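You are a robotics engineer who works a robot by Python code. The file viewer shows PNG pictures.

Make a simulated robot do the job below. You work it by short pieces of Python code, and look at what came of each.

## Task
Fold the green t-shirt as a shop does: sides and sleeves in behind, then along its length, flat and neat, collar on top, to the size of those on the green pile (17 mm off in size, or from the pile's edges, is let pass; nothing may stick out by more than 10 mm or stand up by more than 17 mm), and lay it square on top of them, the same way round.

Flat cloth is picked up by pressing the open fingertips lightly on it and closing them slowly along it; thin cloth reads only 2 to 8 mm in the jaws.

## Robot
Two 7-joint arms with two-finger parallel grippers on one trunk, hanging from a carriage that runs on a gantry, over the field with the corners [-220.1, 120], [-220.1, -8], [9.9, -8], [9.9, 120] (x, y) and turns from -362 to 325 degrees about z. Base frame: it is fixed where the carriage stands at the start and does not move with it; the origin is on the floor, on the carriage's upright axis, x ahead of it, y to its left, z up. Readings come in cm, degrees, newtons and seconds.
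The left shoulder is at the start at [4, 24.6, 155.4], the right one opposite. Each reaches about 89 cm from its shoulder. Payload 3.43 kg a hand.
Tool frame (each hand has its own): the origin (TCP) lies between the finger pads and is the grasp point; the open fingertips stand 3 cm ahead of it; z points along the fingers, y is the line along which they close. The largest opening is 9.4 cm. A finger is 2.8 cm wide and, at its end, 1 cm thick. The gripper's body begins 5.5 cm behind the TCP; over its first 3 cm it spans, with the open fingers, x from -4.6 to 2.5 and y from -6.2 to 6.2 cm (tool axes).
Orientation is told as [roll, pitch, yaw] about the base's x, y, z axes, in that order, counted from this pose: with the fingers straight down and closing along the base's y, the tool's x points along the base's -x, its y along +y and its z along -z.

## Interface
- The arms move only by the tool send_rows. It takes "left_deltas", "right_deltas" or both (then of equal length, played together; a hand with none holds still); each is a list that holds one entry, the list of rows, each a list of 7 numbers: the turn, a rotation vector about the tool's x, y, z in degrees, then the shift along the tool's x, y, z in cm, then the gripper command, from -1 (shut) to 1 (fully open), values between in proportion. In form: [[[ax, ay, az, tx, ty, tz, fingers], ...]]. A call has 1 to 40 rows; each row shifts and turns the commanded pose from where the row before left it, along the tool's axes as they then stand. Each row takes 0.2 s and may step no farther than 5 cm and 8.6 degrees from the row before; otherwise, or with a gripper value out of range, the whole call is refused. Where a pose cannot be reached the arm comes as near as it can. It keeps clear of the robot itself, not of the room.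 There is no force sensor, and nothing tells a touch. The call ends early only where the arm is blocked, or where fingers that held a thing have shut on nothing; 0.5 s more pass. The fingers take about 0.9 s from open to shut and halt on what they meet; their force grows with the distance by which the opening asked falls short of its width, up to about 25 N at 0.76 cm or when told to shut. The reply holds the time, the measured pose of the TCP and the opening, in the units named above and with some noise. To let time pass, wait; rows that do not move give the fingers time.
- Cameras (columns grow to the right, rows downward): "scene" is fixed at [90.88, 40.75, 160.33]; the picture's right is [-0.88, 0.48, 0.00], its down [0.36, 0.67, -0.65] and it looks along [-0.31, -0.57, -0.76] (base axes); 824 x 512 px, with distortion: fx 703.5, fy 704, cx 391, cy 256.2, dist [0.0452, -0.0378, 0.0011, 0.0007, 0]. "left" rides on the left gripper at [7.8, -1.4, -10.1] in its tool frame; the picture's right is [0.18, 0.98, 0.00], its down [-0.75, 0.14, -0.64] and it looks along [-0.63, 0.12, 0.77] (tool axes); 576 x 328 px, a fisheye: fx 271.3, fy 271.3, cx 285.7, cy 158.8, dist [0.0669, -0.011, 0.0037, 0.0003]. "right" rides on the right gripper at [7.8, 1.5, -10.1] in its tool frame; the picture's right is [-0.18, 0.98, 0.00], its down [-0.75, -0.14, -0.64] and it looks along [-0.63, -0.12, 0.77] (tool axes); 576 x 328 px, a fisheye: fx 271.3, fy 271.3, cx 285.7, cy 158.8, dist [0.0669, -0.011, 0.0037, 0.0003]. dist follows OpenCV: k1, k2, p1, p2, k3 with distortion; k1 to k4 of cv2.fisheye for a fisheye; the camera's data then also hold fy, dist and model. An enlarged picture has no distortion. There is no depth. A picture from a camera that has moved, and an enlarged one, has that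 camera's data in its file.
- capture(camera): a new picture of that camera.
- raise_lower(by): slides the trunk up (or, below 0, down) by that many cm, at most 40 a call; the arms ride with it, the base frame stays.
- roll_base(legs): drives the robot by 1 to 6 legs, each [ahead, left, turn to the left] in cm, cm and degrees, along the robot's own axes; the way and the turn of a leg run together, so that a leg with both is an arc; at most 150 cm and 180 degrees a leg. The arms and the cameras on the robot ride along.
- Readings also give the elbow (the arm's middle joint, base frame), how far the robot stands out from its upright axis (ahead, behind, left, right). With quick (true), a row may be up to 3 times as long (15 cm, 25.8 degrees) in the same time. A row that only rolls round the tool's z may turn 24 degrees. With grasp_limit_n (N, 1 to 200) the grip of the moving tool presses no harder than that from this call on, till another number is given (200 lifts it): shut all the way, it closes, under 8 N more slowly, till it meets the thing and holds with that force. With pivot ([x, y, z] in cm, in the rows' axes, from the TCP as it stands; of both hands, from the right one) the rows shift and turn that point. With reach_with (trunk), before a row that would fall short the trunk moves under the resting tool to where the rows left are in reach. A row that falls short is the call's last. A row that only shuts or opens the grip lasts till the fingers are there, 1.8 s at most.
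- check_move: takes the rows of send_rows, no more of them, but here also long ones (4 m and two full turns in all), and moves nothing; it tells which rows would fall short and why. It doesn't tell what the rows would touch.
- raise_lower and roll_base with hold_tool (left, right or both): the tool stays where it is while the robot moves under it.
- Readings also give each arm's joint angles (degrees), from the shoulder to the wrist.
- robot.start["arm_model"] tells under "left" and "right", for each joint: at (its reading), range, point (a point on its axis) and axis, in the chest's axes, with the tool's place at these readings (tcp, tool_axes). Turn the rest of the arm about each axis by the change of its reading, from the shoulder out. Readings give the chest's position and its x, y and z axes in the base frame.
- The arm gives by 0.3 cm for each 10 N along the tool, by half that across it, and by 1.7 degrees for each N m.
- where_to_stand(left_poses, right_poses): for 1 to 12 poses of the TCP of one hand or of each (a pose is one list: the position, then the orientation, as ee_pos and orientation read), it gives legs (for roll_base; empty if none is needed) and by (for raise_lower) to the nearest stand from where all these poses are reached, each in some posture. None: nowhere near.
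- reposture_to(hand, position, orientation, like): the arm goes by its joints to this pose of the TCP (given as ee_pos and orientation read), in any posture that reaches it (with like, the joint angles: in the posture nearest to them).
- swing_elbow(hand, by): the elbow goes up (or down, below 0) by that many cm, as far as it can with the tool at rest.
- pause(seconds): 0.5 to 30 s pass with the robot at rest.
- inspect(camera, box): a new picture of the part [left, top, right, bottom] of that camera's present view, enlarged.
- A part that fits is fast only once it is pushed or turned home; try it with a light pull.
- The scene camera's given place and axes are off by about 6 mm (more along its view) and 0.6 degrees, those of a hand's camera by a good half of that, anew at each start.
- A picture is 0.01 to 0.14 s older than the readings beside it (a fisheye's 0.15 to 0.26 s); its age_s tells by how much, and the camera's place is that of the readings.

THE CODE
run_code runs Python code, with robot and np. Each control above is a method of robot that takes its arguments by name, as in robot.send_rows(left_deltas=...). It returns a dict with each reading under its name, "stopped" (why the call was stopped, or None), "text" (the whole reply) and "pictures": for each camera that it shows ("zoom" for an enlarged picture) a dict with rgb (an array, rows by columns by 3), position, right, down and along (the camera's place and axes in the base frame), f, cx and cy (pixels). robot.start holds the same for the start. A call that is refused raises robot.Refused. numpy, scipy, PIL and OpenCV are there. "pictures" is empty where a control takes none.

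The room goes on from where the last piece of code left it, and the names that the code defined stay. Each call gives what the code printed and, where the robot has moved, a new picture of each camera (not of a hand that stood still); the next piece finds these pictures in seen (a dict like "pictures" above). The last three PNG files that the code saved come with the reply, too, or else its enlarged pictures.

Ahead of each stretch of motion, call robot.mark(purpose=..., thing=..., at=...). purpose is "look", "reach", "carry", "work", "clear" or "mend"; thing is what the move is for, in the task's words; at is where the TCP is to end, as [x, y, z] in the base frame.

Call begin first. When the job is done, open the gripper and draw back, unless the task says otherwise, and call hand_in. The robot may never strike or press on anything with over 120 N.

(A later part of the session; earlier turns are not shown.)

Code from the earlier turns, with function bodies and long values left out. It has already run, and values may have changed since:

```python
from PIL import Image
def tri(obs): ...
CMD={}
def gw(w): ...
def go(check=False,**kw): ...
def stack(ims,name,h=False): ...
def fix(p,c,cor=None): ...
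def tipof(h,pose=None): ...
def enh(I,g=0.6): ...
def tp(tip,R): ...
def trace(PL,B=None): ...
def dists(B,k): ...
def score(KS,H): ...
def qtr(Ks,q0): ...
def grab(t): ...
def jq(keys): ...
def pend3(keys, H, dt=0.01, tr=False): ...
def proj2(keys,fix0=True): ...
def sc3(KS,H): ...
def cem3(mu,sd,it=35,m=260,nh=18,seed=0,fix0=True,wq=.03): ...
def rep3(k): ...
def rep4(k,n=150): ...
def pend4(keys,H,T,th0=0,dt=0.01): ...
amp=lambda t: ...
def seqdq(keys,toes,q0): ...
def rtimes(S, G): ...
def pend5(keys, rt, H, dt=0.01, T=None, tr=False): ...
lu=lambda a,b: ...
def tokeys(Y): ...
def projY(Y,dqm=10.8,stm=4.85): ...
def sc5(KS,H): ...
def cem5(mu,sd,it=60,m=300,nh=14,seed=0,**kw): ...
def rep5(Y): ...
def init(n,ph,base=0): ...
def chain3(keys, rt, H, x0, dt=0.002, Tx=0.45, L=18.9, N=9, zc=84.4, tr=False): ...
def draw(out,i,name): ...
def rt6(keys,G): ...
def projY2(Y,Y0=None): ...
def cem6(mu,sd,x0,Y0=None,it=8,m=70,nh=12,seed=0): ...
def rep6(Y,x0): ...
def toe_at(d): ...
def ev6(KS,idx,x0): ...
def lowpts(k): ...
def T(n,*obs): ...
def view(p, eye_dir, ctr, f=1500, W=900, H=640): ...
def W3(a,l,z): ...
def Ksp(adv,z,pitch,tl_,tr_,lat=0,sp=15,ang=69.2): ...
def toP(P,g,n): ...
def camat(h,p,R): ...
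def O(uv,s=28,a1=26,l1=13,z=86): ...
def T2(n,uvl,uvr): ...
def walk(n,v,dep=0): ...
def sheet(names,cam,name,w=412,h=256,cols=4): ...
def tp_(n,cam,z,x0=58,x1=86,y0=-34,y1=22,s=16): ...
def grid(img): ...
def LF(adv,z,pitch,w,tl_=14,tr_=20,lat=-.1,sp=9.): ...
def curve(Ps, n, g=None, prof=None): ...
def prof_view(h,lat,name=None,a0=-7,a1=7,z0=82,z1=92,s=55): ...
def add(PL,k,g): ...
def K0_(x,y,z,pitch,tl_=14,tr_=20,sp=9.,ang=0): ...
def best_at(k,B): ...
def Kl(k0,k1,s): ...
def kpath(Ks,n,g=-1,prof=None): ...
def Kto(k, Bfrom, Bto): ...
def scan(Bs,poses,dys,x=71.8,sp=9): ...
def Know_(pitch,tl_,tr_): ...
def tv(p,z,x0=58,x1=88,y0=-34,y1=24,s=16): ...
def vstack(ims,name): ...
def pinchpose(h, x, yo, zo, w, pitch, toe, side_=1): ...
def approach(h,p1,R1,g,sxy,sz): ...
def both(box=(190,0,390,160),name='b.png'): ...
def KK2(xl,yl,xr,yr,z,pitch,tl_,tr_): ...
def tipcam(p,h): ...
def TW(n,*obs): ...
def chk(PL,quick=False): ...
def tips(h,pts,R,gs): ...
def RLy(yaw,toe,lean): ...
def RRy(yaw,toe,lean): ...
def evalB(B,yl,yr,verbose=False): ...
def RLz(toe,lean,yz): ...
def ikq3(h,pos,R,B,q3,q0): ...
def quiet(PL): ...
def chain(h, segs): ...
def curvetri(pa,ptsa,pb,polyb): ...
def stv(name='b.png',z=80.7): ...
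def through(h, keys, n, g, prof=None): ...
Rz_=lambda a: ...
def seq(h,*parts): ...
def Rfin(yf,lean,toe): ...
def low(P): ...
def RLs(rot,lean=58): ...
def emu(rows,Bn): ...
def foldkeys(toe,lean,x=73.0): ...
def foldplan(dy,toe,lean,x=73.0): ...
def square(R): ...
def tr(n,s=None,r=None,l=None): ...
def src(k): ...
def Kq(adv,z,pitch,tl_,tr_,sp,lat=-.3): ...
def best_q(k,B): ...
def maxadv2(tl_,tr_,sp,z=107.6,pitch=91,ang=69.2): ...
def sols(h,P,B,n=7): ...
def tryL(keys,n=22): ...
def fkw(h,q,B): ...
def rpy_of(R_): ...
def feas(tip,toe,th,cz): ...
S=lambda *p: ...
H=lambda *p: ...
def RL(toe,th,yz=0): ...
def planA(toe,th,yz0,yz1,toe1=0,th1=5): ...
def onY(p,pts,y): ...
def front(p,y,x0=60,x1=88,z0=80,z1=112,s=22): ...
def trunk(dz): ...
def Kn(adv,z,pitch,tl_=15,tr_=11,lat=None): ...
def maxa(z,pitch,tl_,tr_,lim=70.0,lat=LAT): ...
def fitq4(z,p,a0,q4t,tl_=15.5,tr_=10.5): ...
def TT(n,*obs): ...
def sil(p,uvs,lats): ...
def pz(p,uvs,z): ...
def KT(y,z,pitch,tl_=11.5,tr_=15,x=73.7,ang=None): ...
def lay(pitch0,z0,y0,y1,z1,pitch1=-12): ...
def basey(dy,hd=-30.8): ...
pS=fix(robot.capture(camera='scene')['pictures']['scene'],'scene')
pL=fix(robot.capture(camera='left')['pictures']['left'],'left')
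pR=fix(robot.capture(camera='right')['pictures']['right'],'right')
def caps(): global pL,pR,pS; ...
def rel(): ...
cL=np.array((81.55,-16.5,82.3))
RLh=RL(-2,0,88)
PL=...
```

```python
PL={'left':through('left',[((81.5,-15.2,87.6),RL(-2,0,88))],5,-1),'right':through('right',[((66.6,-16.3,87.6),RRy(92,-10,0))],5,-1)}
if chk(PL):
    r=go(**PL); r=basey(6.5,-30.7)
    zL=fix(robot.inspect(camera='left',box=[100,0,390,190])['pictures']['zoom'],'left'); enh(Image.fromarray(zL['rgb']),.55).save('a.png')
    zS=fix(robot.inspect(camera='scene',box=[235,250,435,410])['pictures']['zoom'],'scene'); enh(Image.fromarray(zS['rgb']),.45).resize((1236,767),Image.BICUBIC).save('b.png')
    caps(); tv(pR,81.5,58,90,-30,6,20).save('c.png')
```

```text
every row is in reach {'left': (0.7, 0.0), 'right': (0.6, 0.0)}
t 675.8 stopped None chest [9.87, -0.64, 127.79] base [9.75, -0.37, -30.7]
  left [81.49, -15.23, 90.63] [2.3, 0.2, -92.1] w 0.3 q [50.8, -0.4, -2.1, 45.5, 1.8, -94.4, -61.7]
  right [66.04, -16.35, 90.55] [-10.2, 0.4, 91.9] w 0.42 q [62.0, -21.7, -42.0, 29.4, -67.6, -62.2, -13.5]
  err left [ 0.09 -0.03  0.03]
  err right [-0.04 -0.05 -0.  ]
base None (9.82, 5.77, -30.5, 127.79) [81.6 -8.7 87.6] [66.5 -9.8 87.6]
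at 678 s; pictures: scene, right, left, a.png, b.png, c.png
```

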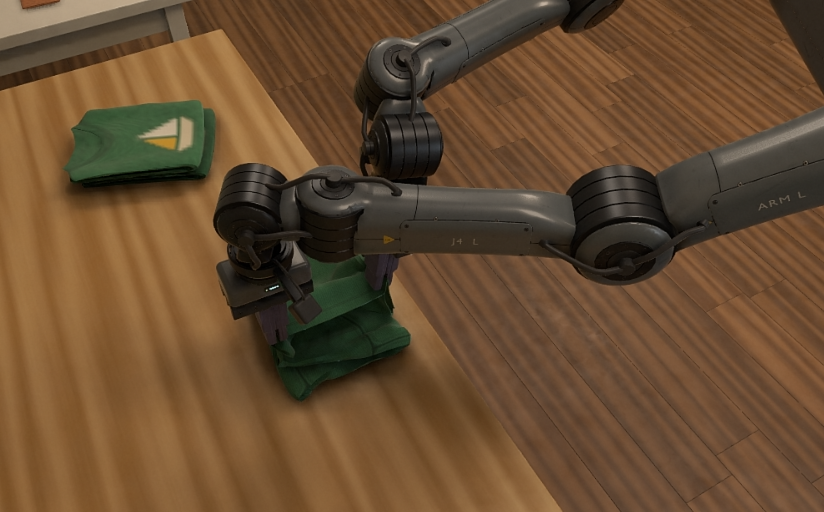

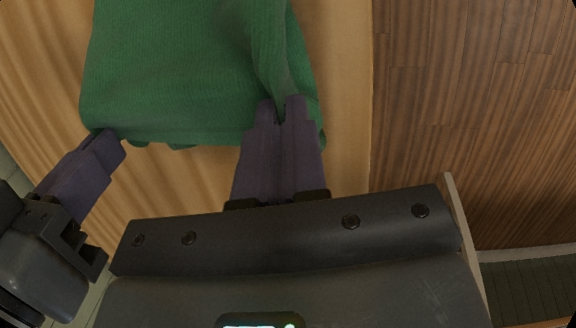

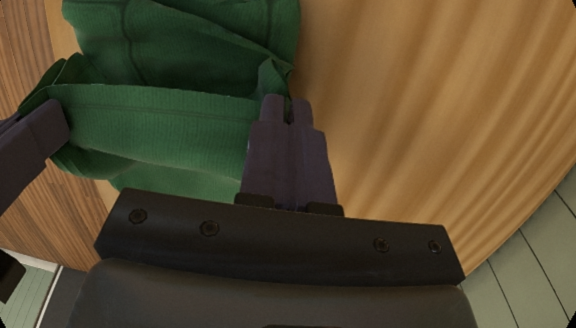

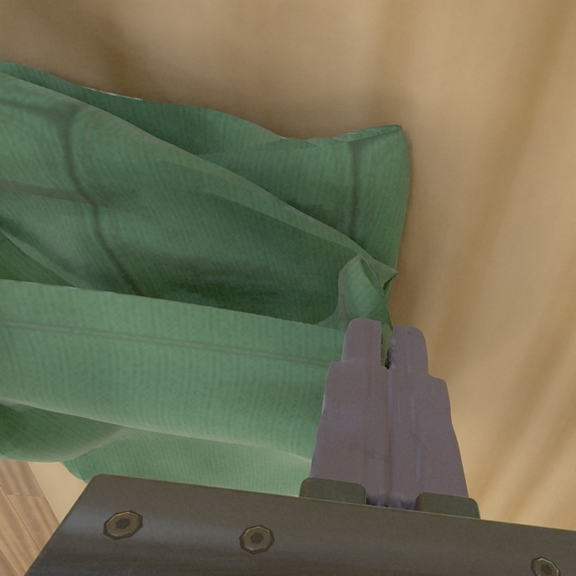

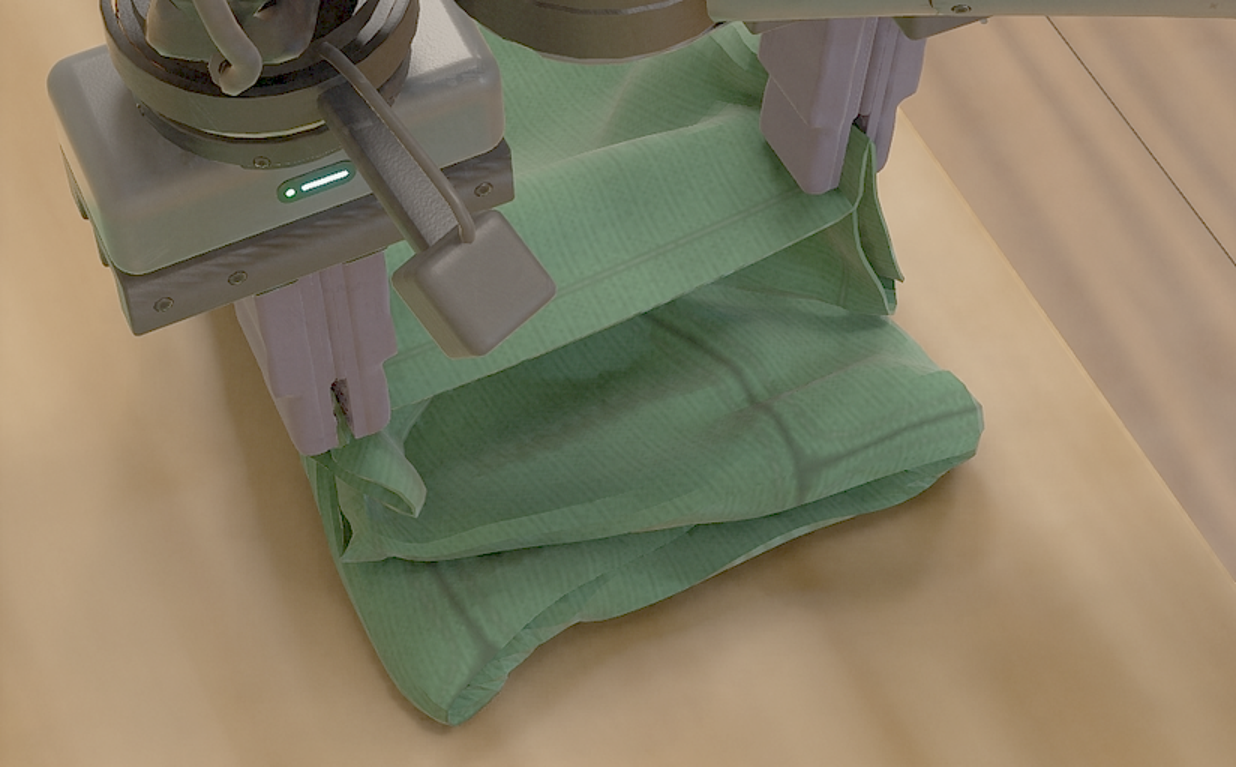

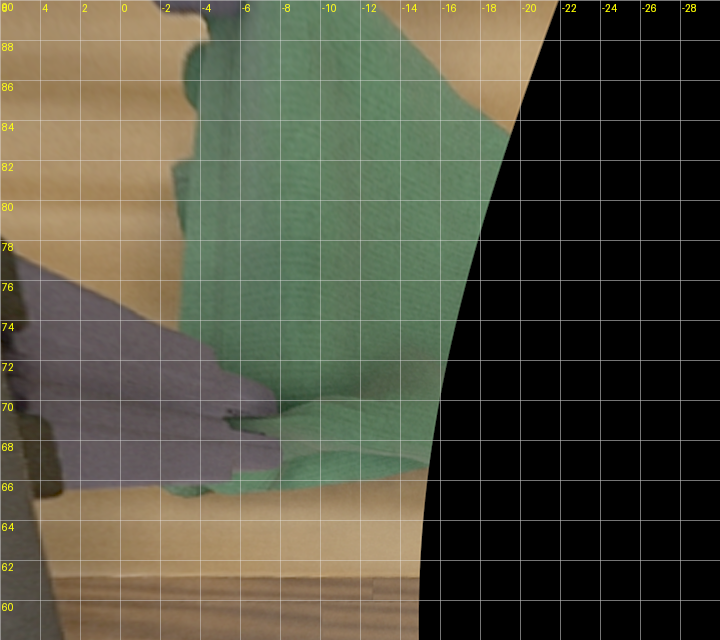

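```python
PL={'left':through('left',[((81.6,-8.0,86.2),RL(-2,0,88))],4,-1),'right':through('right',[((66.5,-9.1,86.2),RRy(92,-10,0))],4,-1)}
if chk(PL):
    r=go(**PL); r=basey(5.0,-30.6)
    zL=fix(robot.inspect(camera='left',box=[60,0,390,230])['pictures']['zoom'],'left'); enh(Image.fromarray(zL['rgb']),.55).save('a.png')
    zS=fix(robot.inspect(camera='scene',box=[235,250,455,430])['pictures']['zoom'],'scene'); enh(Image.fromarray(zS['rgb']),.45).resize((1236,767),Image.BICUBIC).save('b.png')
    caps(); stack([tv(pS,81.5,58,90,-30,6,20),tv(pL,82.5,58,90,-30,6,20)],'c.png',True)
```

```text
every row is in reach {'left': (0.6, 0.1), 'right': (0.6, 0.1)}
t 679.0 stopped None chest [9.82, 5.81, 127.79] base [9.92, 5.83, -30.5]
  left [81.49, -7.96, 89.17] [2.3, 0.1, -92.0] w 0.3 q [49.7, 0.0, -1.7, 45.0, 1.5, -92.9, -61.9]
  right [66.0, -8.99, 89.2] [-10.3, 0.4, 92.0] w 0.42 q [61.1, -22.4, -43.6, 28.2, -64.4, -61.1, -15.5]
  err left [-0.01  0.04 -0.03]
  err right [0.02 0.11 0.05]
base None (9.91, 10.79, -30.4, 127.79) [81.7 -3.  86.2] [66.6 -4.1 86.2]
at 684 s; pictures: scene, right, left, a.png, b.png, c.png
```

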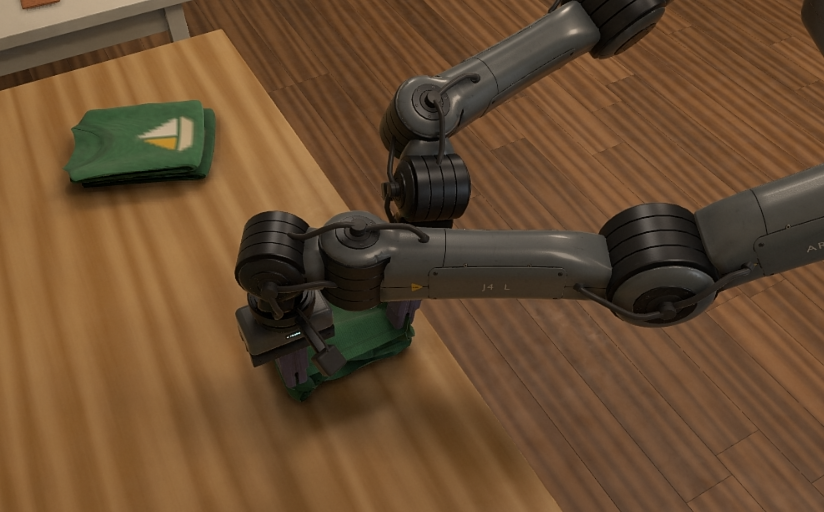

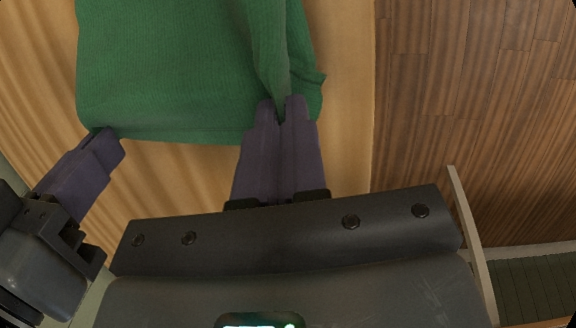

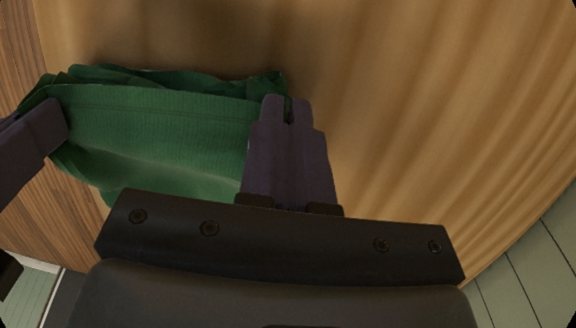

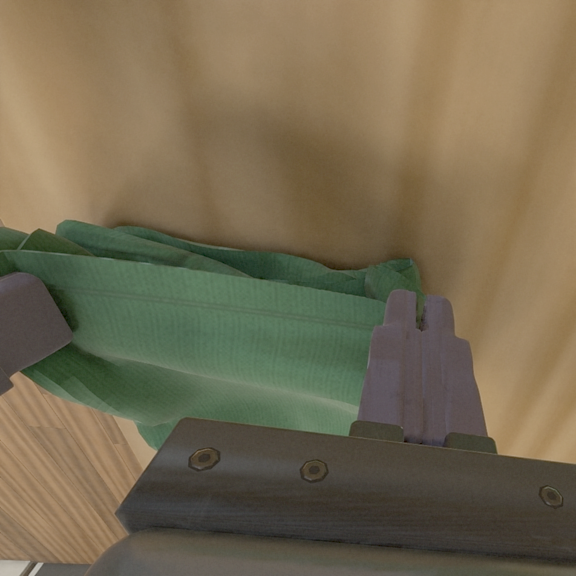

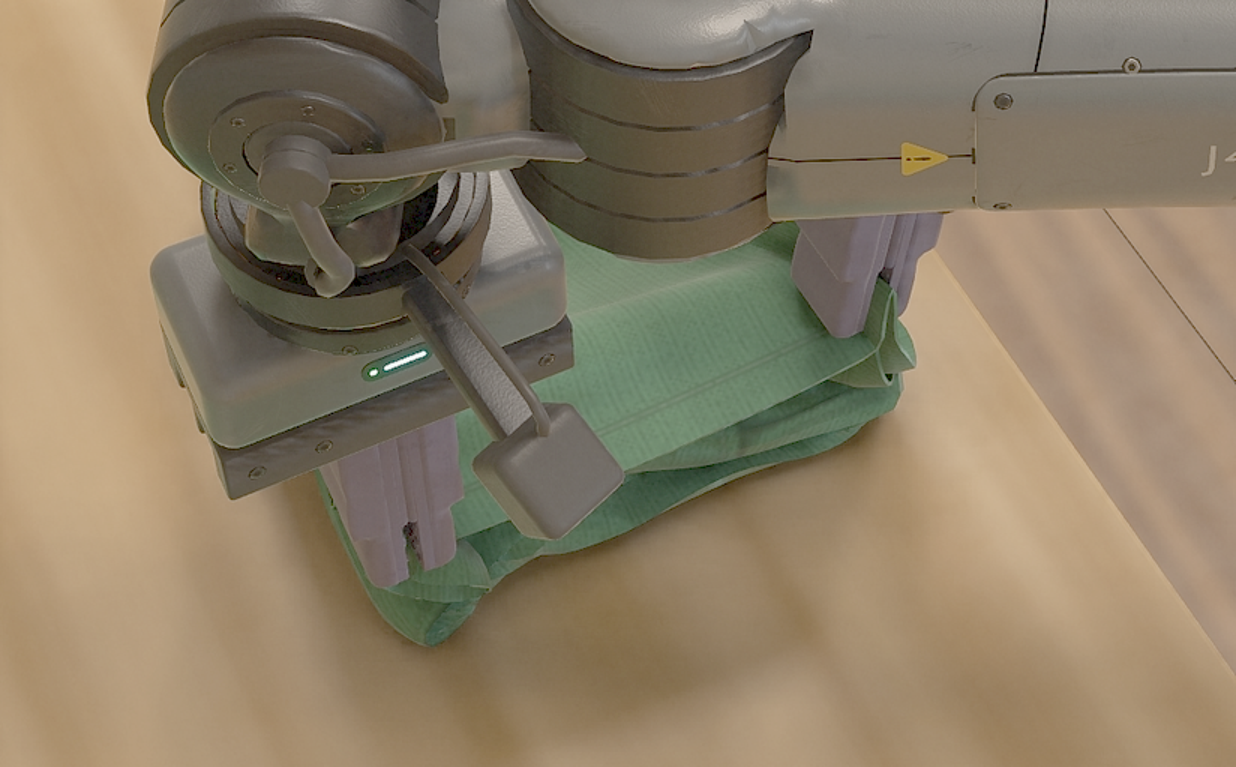

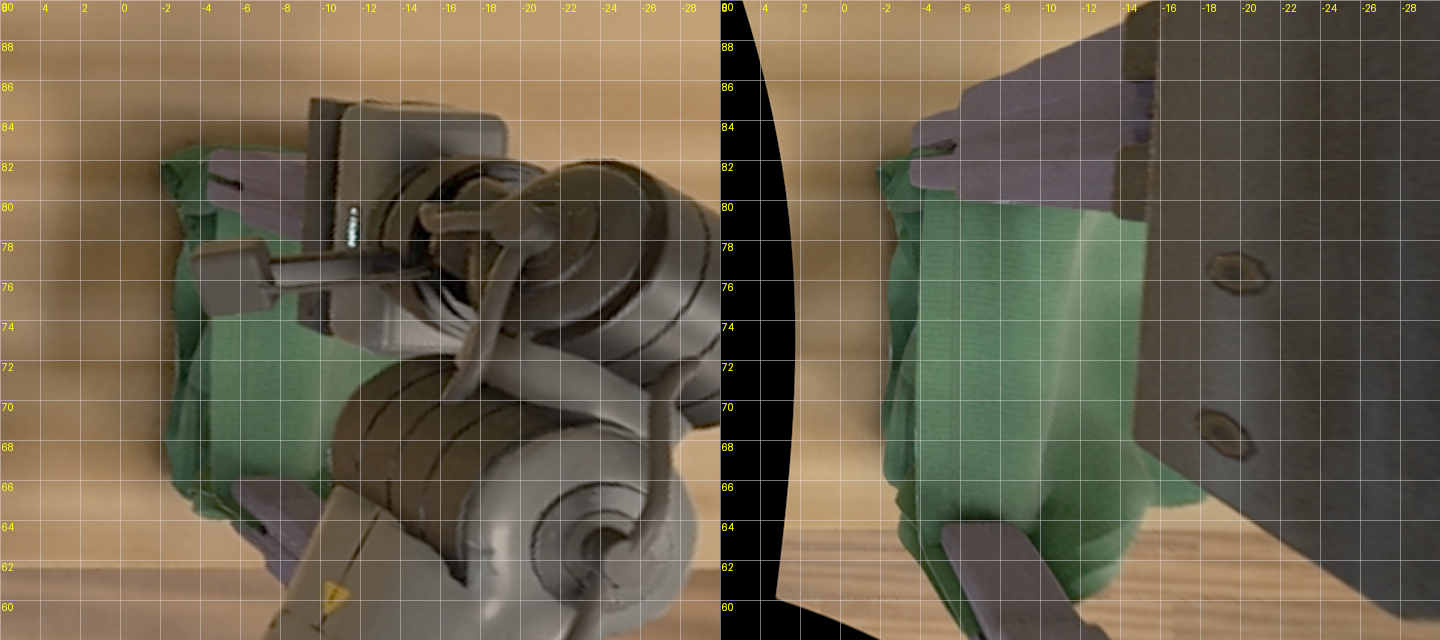

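```python
zL=fix(robot.inspect(camera='left',box=[0,30,150,170])['pictures']['zoom'],'left'); enh(Image.fromarray(zL['rgb']),.5).resize((864,864),Image.BICUBIC).save('a.png')
zS=fix(robot.inspect(camera='scene',box=[335,295,445,375])['pictures']['zoom'],'scene'); enh(Image.fromarray(zS['rgb']),.45).save('b.png')
zS2=fix(robot.inspect(camera='scene',box=[255,340,365,415])['pictures']['zoom'],'scene'); enh(Image.fromarray(zS2['rgb']),.45).save('c.png')
```

```text
at 689 s; pictures: a.png, b.png, c.png
```

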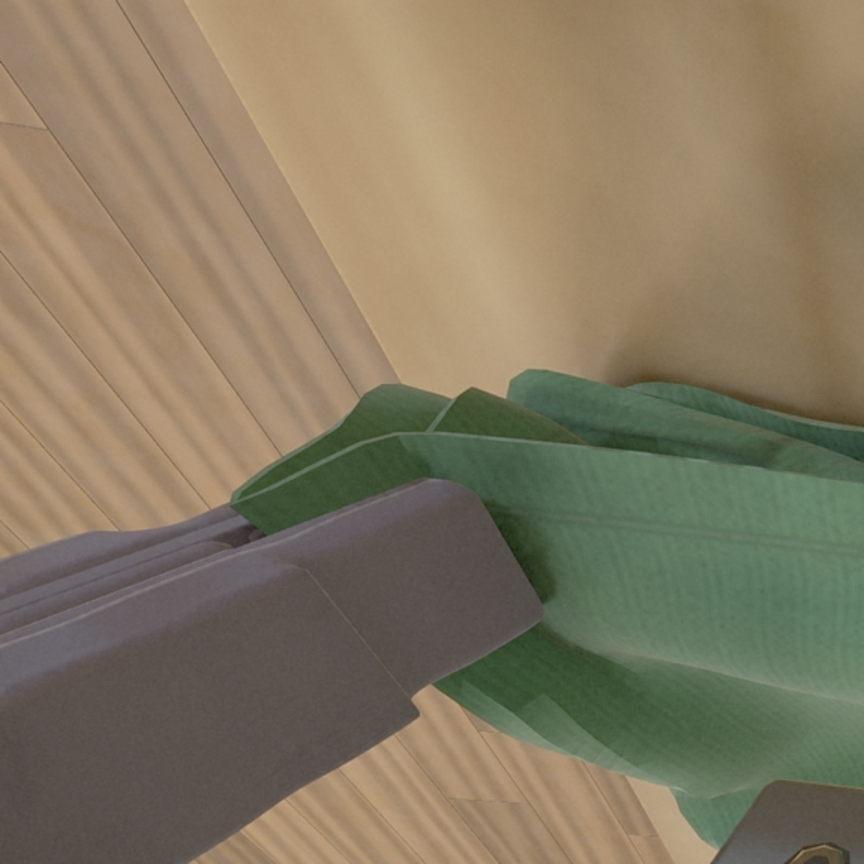

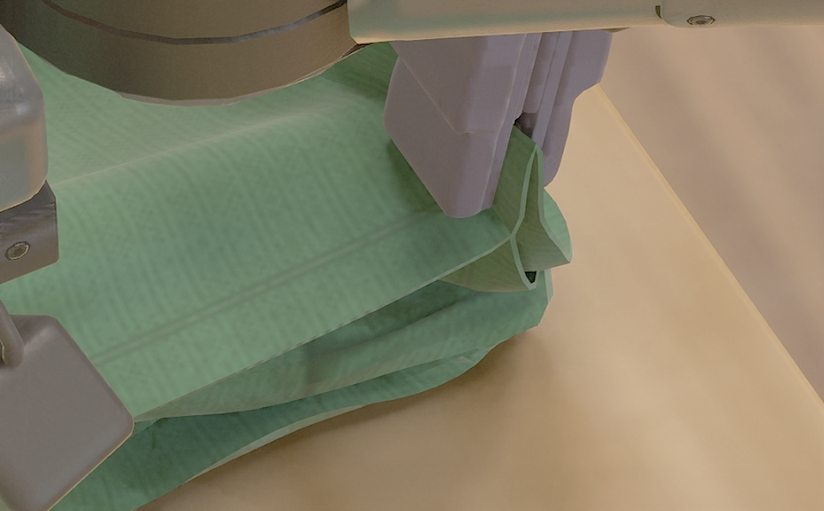

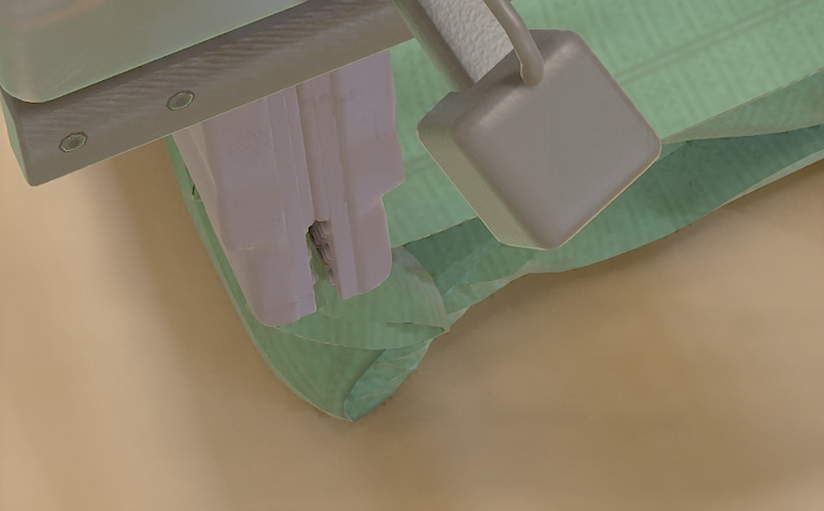

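```python
for nm,a,b in (('apex',(232,498),(537,147)),('inner foot',(398,434),(512,236)),('outer kink',(380,385),(570,262)),('inner kink',(472,388),(531,289)),('shoulder',(525,370),(538,326))):
    print(nm,tri([(zL,S(*a)),(zS,b)]))
print(tipof('right'),tipof('left'))
zR=fix(robot.inspect(camera='right',box=[220,0,400,170])['pictures']['zoom'],'right'); enh(Image.fromarray(zR['rgb']),.55).save('a.png')
zL2=fix(robot.inspect(camera='left',box=[200,30,360,170])['pictures']['zoom'],'left'); enh(Image.fromarray(zL2['rgb']),.45).save('b.png')
```

```text
apex (array([66.06, -2.29, 88.43]), [0.05, 0.05])
inner foot (array([66.76, -2.02, 86.23]), [0.08, 0.08])
outer kink (array([65.55, -1.77, 84.84]), [0.12, 0.12])
inner kink (array([66.25, -2.07, 83.89]), [0.08, 0.08])
shoulder (array([65.95, -2.27, 82.1 ]), [0.13, 0.13])
[66.57164997 -4.09205972 86.21748513] [81.67922231 -3.01870122 86.20165392]
at 694 s; pictures: a.png, b.png
```

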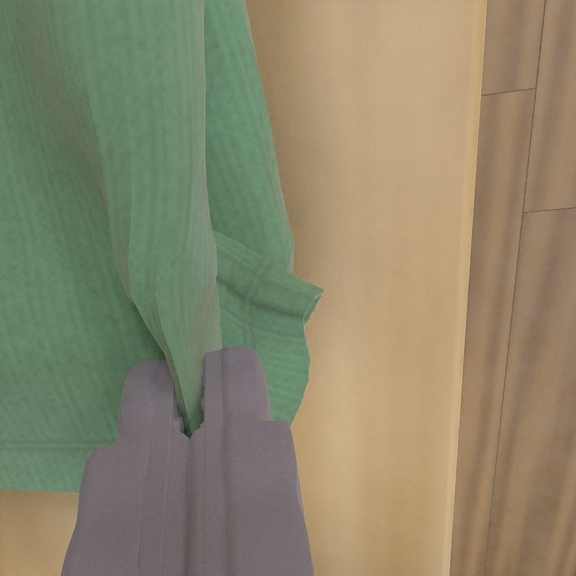

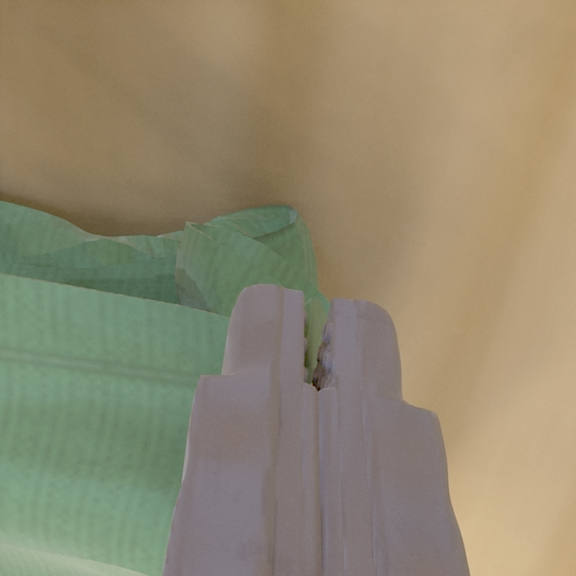

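```python
PL={'left':through('left',[((81.7,-3.0,85.9),RL(-10,0,88))],5,-1),'right':through('right',[((66.6,-4.1,85.9),RRy(92,-12,0))],5,-1)}
print(dists(PL) if False else '')
if chk(PL):
    _=trace(PL)
    r=go(**PL); r=basey(2.2,-30.6)
    zS=fix(robot.inspect(camera='scene',box=[225,250,445,430])['pictures']['zoom'],'scene'); enh(Image.fromarray(zS['rgb']),.45).resize((1236,767),Image.BICUBIC).save('b.png')
    caps(); stack([tv(zS,81.5,58,90,-30,6,20),tv(pL,82.5,58,90,-30,6,20)],'c.png',True)
```

```text
every row is in reach {'left': (0.2, 2.8), 'right': (0.1, 0.6)}
[(0.8, 0), (0.0, 0), (0.8, 0), (-0.1, 0), (-0.1, 0)]
{'left': array([ 43.,   1.,  -7.,  55.,   3., -90., -60.]), 'right': array([ 58., -20., -44.,  34., -64., -62., -15.])}
t 696.0 stopped None chest [9.89, 10.84, 127.79] base [9.96, 10.64, -30.4]
  left [81.14, -2.98, 88.88] [9.8, 0.5, -91.9] w 0.3 q [43.5, 1.4, -7.0, 55.4, 2.7, -90.5, -59.7]
  right [65.97, -4.01, 88.84] [-11.8, 0.3, 92.0] w 0.42 q [59.3, -20.7, -45.3, 32.5, -64.5, -60.8, -13.9]
  err left [-0.04  0.02  0.03]
  err right [-0.01  0.09  0.01]
base None (9.92, 13.03, -30.6, 127.78) [81.7 -0.9 85.9] [66.6 -1.9 85.9]
at 698 s; pictures: scene, right, left, b.png, c.png
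```

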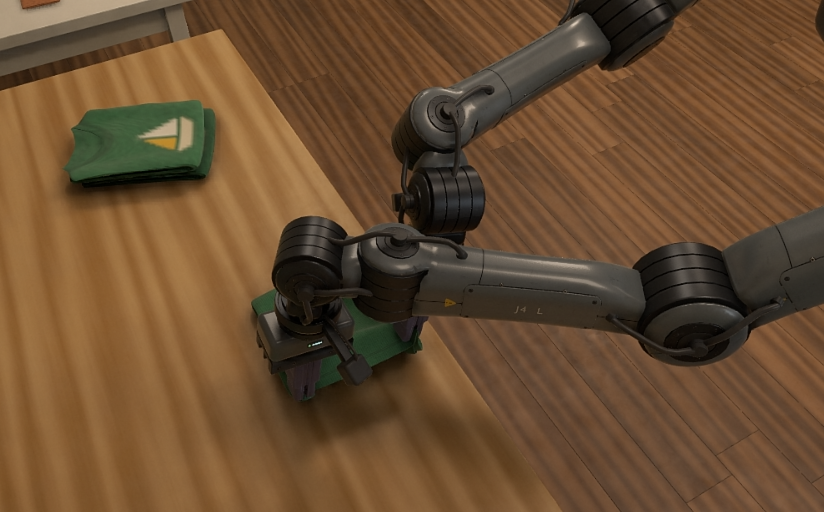

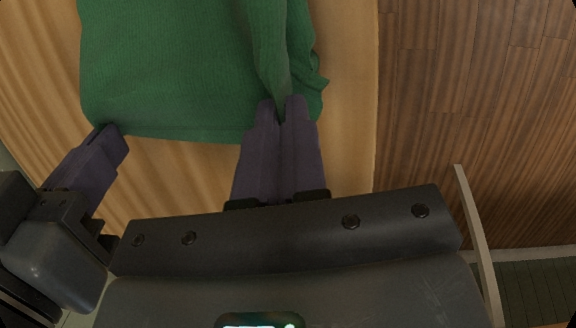

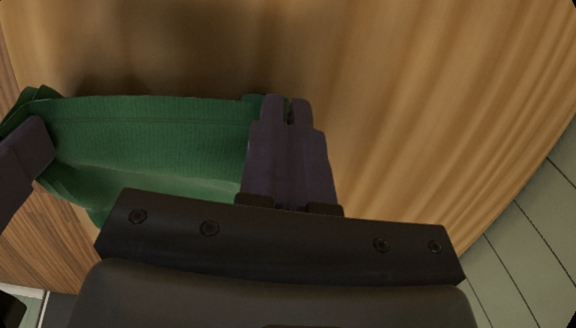

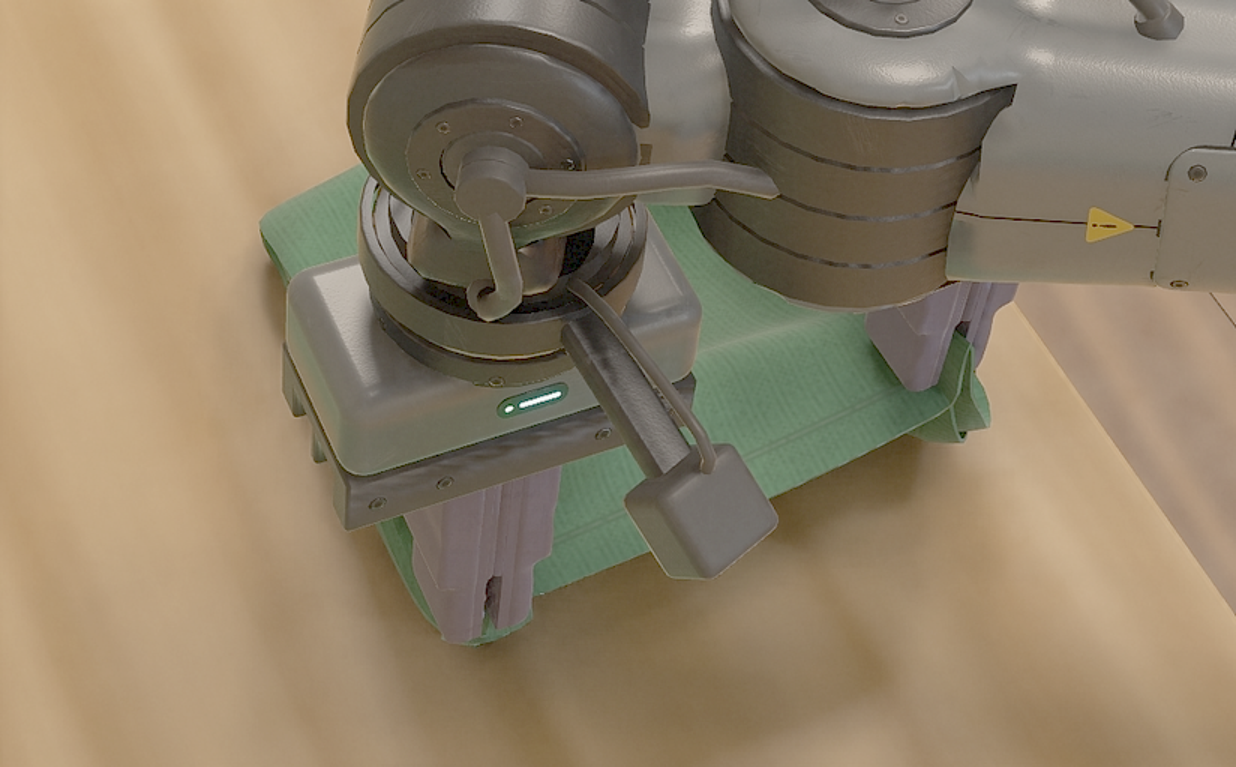

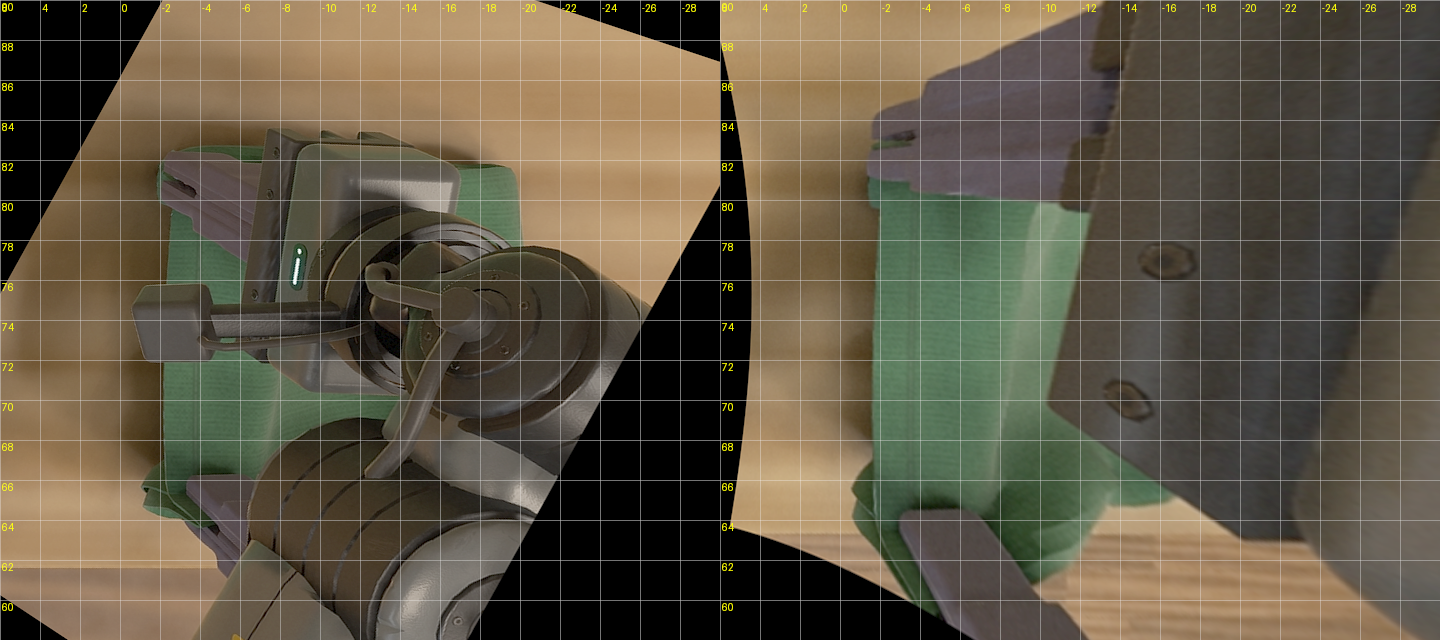

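```python
PL={'left':through('left',[((81.2,-1.7,88.6),RL(-3,8,88)),((80.4,-3.2,91.2),RL(4,15,88))],10,-1),'right':through('right',[((67.1,-2.7,88.6),RRy(92,-13,8)),((67.9,-4.2,91.2),RRy(92,-14,15))],10,-1)}
print(CMD['left'][1][:,2],PL['left'][-1][1][:,2],PL['right'][-1][1][:,2])
if chk(PL):
    _=trace(PL)
    r=go(**PL)
    zS=fix(robot.inspect(camera='scene',box=[245,270,445,420])['pictures']['zoom'],'scene'); enh(Image.fromarray(zS['rgb']),.45).resize((1236,767),Image.BICUBIC).save('b.png')
    za,zb=both((60,0,400,220),'a.png')
```

```text
[ 0.17041029  0.00235631 -0.98537038] [-0.06975647  0.25818857 -0.96357288] [ 0.2419219   0.25113101 -0.9372337 ]
left hand would fall short: row 9 (row 9: the arm is stretched; short by 0.5 cm and 2.0 degrees; the last pose is in reach with the trunk moved by -5.0 cm; with reach_with the robot looks for a place from which the rows are in reach) {'left': (0.8, 2.7), 'right': (0.8, 2.1)}
at 698 s; pictures: scene
```

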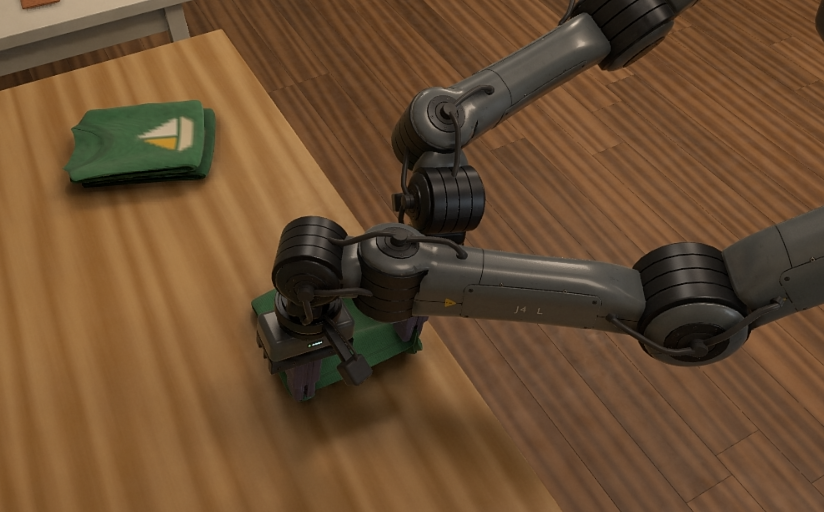

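```python
PL={'left':through('left',[((81.2,-1.7,88.6),RL(-4,4,88)),((80.4,-3.3,91.2),RL(3,8,88))],10,-1),'right':through('right',[((67.1,-2.7,88.6),RRy(92,-13,4)),((67.9,-4.3,91.2),RRy(92,-14,8))],10,-1)}
if chk(PL):
    _=trace(PL)
    r=go(**PL)
    zS=fix(robot.inspect(camera='scene',box=[245,270,445,420])['pictures']['zoom'],'scene'); enh(Image.fromarray(zS['rgb']),.45).resize((1236,767),Image.BICUBIC).save('b.png')
    za,zb=both((60,0,400,220),'a.png')
```

```text
every row is in reach {'left': (0.8, 2.0), 'right': (0.8, 1.1)}
[(-0.4, 0), (0.3, 0), (0.7, 0), (0.5, 0), (0.8, 0), (1.3, 0), (1.6, 0), (1.5, 0), (2.0, 0), (1.9, 0)]
{'left': array([ 63.,  -3.,  -7.,  29.,   3., -99., -59.]), 'right': array([ 62., -17., -35.,  36., -73., -59., -12.])}
t 700.1 stopped None chest [9.93, 12.96, 127.79] base [9.87, 13.17, -30.6]
  left [80.6, -3.86, 94.19] [-3.3, 8.0, -92.1] w 0.3 q [62.9, -2.5, -7.0, 28.7, 2.0, -98.7, -58.1]
  right [67.15, -4.8, 94.07] [-14.1, -7.3, 92.1] w 0.42 q [62.5, -17.3, -36.4, 35.0, -73.4, -57.5, -11.3]
  err left [ 0.04 -0.14  0.02]
  err right [-0.02 -0.09 -0.01]
at 702 s; pictures: scene, right, left, b.png, a.png
```

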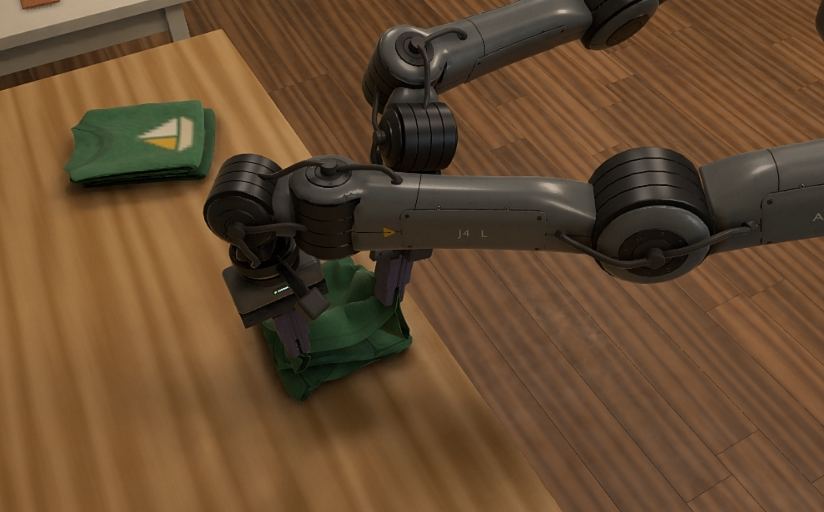

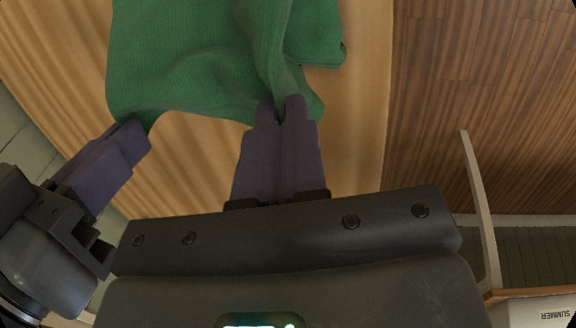

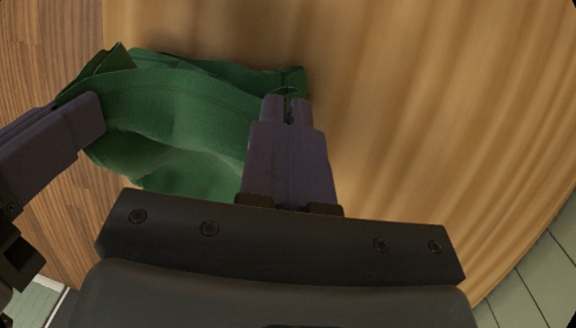

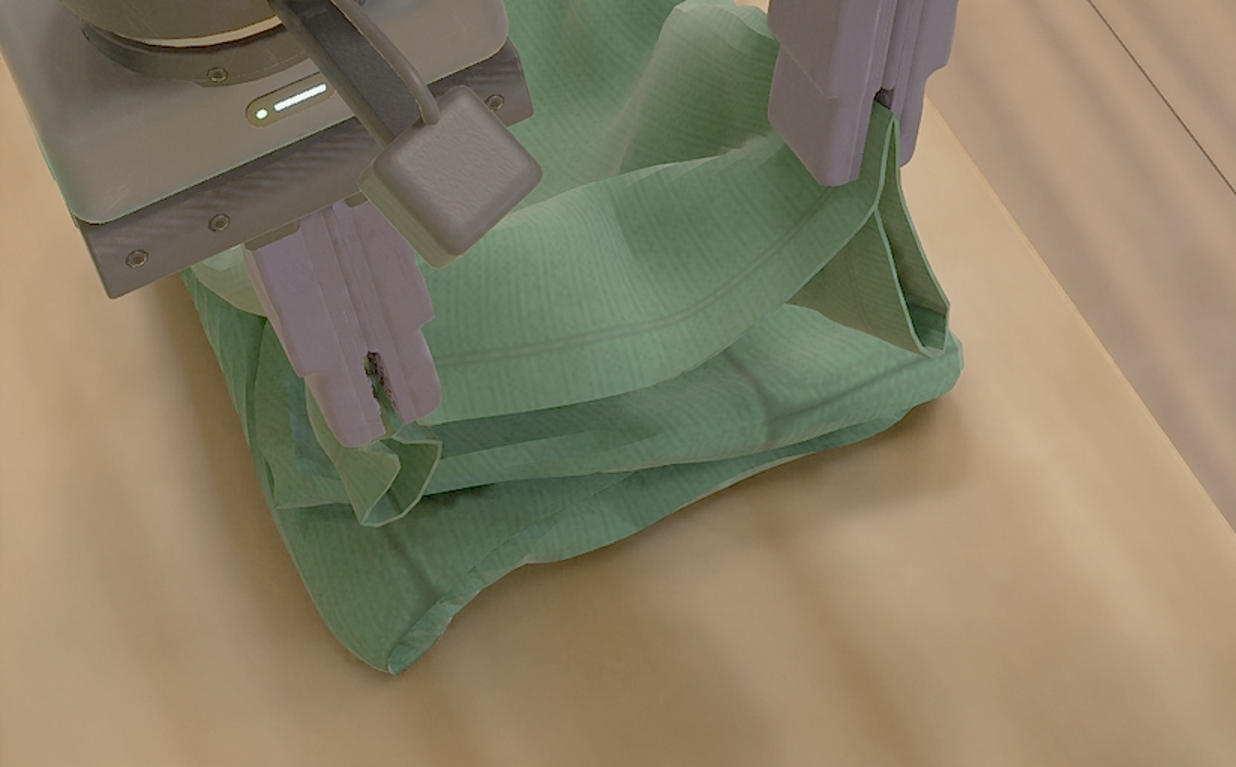

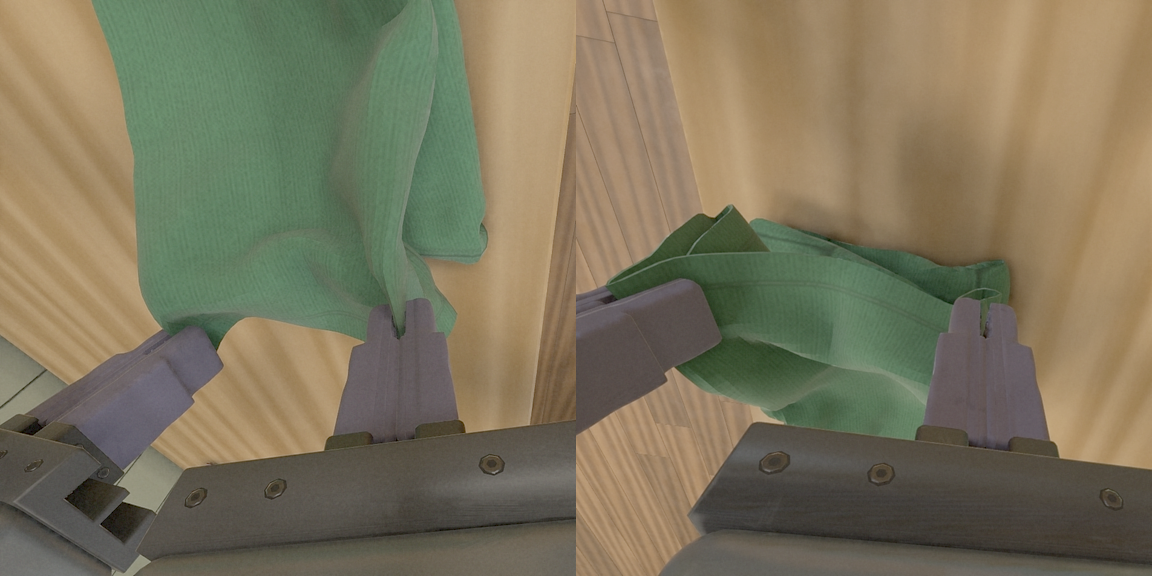

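```python
for nm,a,b in (('near corner',(729-576,206),(932,356)),('near outer kink',(703-576,214),(948,312)),('near apex',(609-576,284),(893,118)),('far corner',(985-576,290),(375,525)),('far in',(958-576,298),(440,444)),('far out',(1000-576,294),(398,458))):
    print(nm,tri([(zb,a),(zS,S(*b))]))
print(tipof('right'),tipof('left'))
zL2=fix(robot.inspect(camera='left',box=[230,50,340,150])['pictures']['zoom'],'left'); enh(Image.fromarray(zL2['rgb']),.45).save('a.png')
```

```text
near corner (array([67.1 , -1.11, 85.99]), [0.09, 0.09])
near outer kink (array([66.46, -1.46, 87.04]), [0.11, 0.11])
near apex (array([67.17, -3.07, 93.43]), [0.04, 0.04])
far corner (array([80.88, -3.63, 85.26]), [0.19, 0.19])
far in (array([79.3 , -3.24, 88.27]), [0.05, 0.05])
far out (array([80.99, -1.59, 91.44]), [0.26, 0.26])
[67.9 -4.3 91.2] [80.4 -3.3 91.2]
at 706 s; pictures: a.png
```

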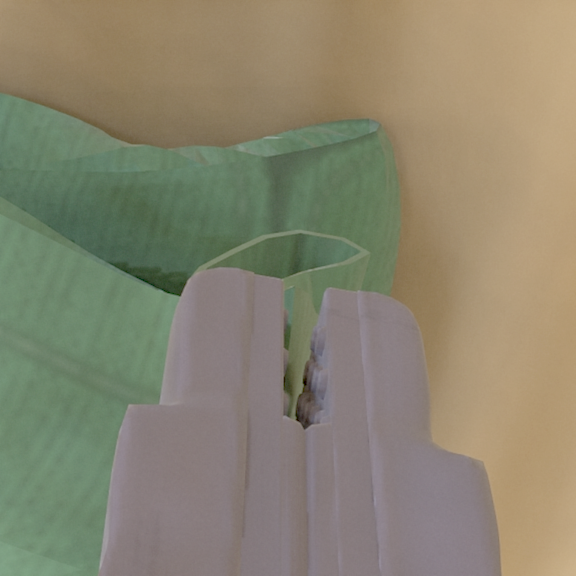

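```python
PL={'left':through('left',[((82.3,-3.1,91.2),RL(-5,5,88))],9,-1),'right':through('right',[((70.2,-4.2,91.0),RRy(92,-27,6)),((71.6,-3.7,89.8),RRy(92,-36,4))],9,-1)}
if chk(PL):
    _=trace(PL)
    r=go(**PL)
    zS=fix(robot.inspect(camera='scene',box=[245,270,445,420])['pictures']['zoom'],'scene'); enh(Image.fromarray(zS['rgb']),.45).resize((1236,767),Image.BICUBIC).save('b.png')
    za,zb=both((60,0,400,220),'a.png')
```

```text
every row is in reach {'left': (0.2, 1.2), 'right': (0.6, 3.4)}
[(2.2, 0), (2.8, 0), (2.2, 0), (2.0, 0), (3.3, 0), (3.0, 0), (3.1, 0), (3.1, 0), (4.1, 0)]
{'left': array([ 56.,  -0.,  -9.,  42.,   2., -97., -58.]), 'right': array([ 52.,  -5., -56.,  62., -44., -52., -17.])}
t 707.8 stopped None chest [9.92, 12.97, 127.79] base [9.87, 13.17, -30.6]
  left [82.02, -3.45, 94.16] [4.6, 5.2, -91.6] w 0.3 q [56.1, -0.6, -9.0, 41.6, 2.1, -96.5, -57.7]
  right [69.79, -3.98, 92.21] [-36.2, -2.7, 91.8] w 0.42 q [51.7, -5.1, -56.0, 62.5, -43.9, -51.6, -17.6]
  err left [-0.02 -0.09 -0.02]
  err right [-0.05 -0.11 -0.01]
at 708 s; pictures: scene, right, left, b.png, a.png
```

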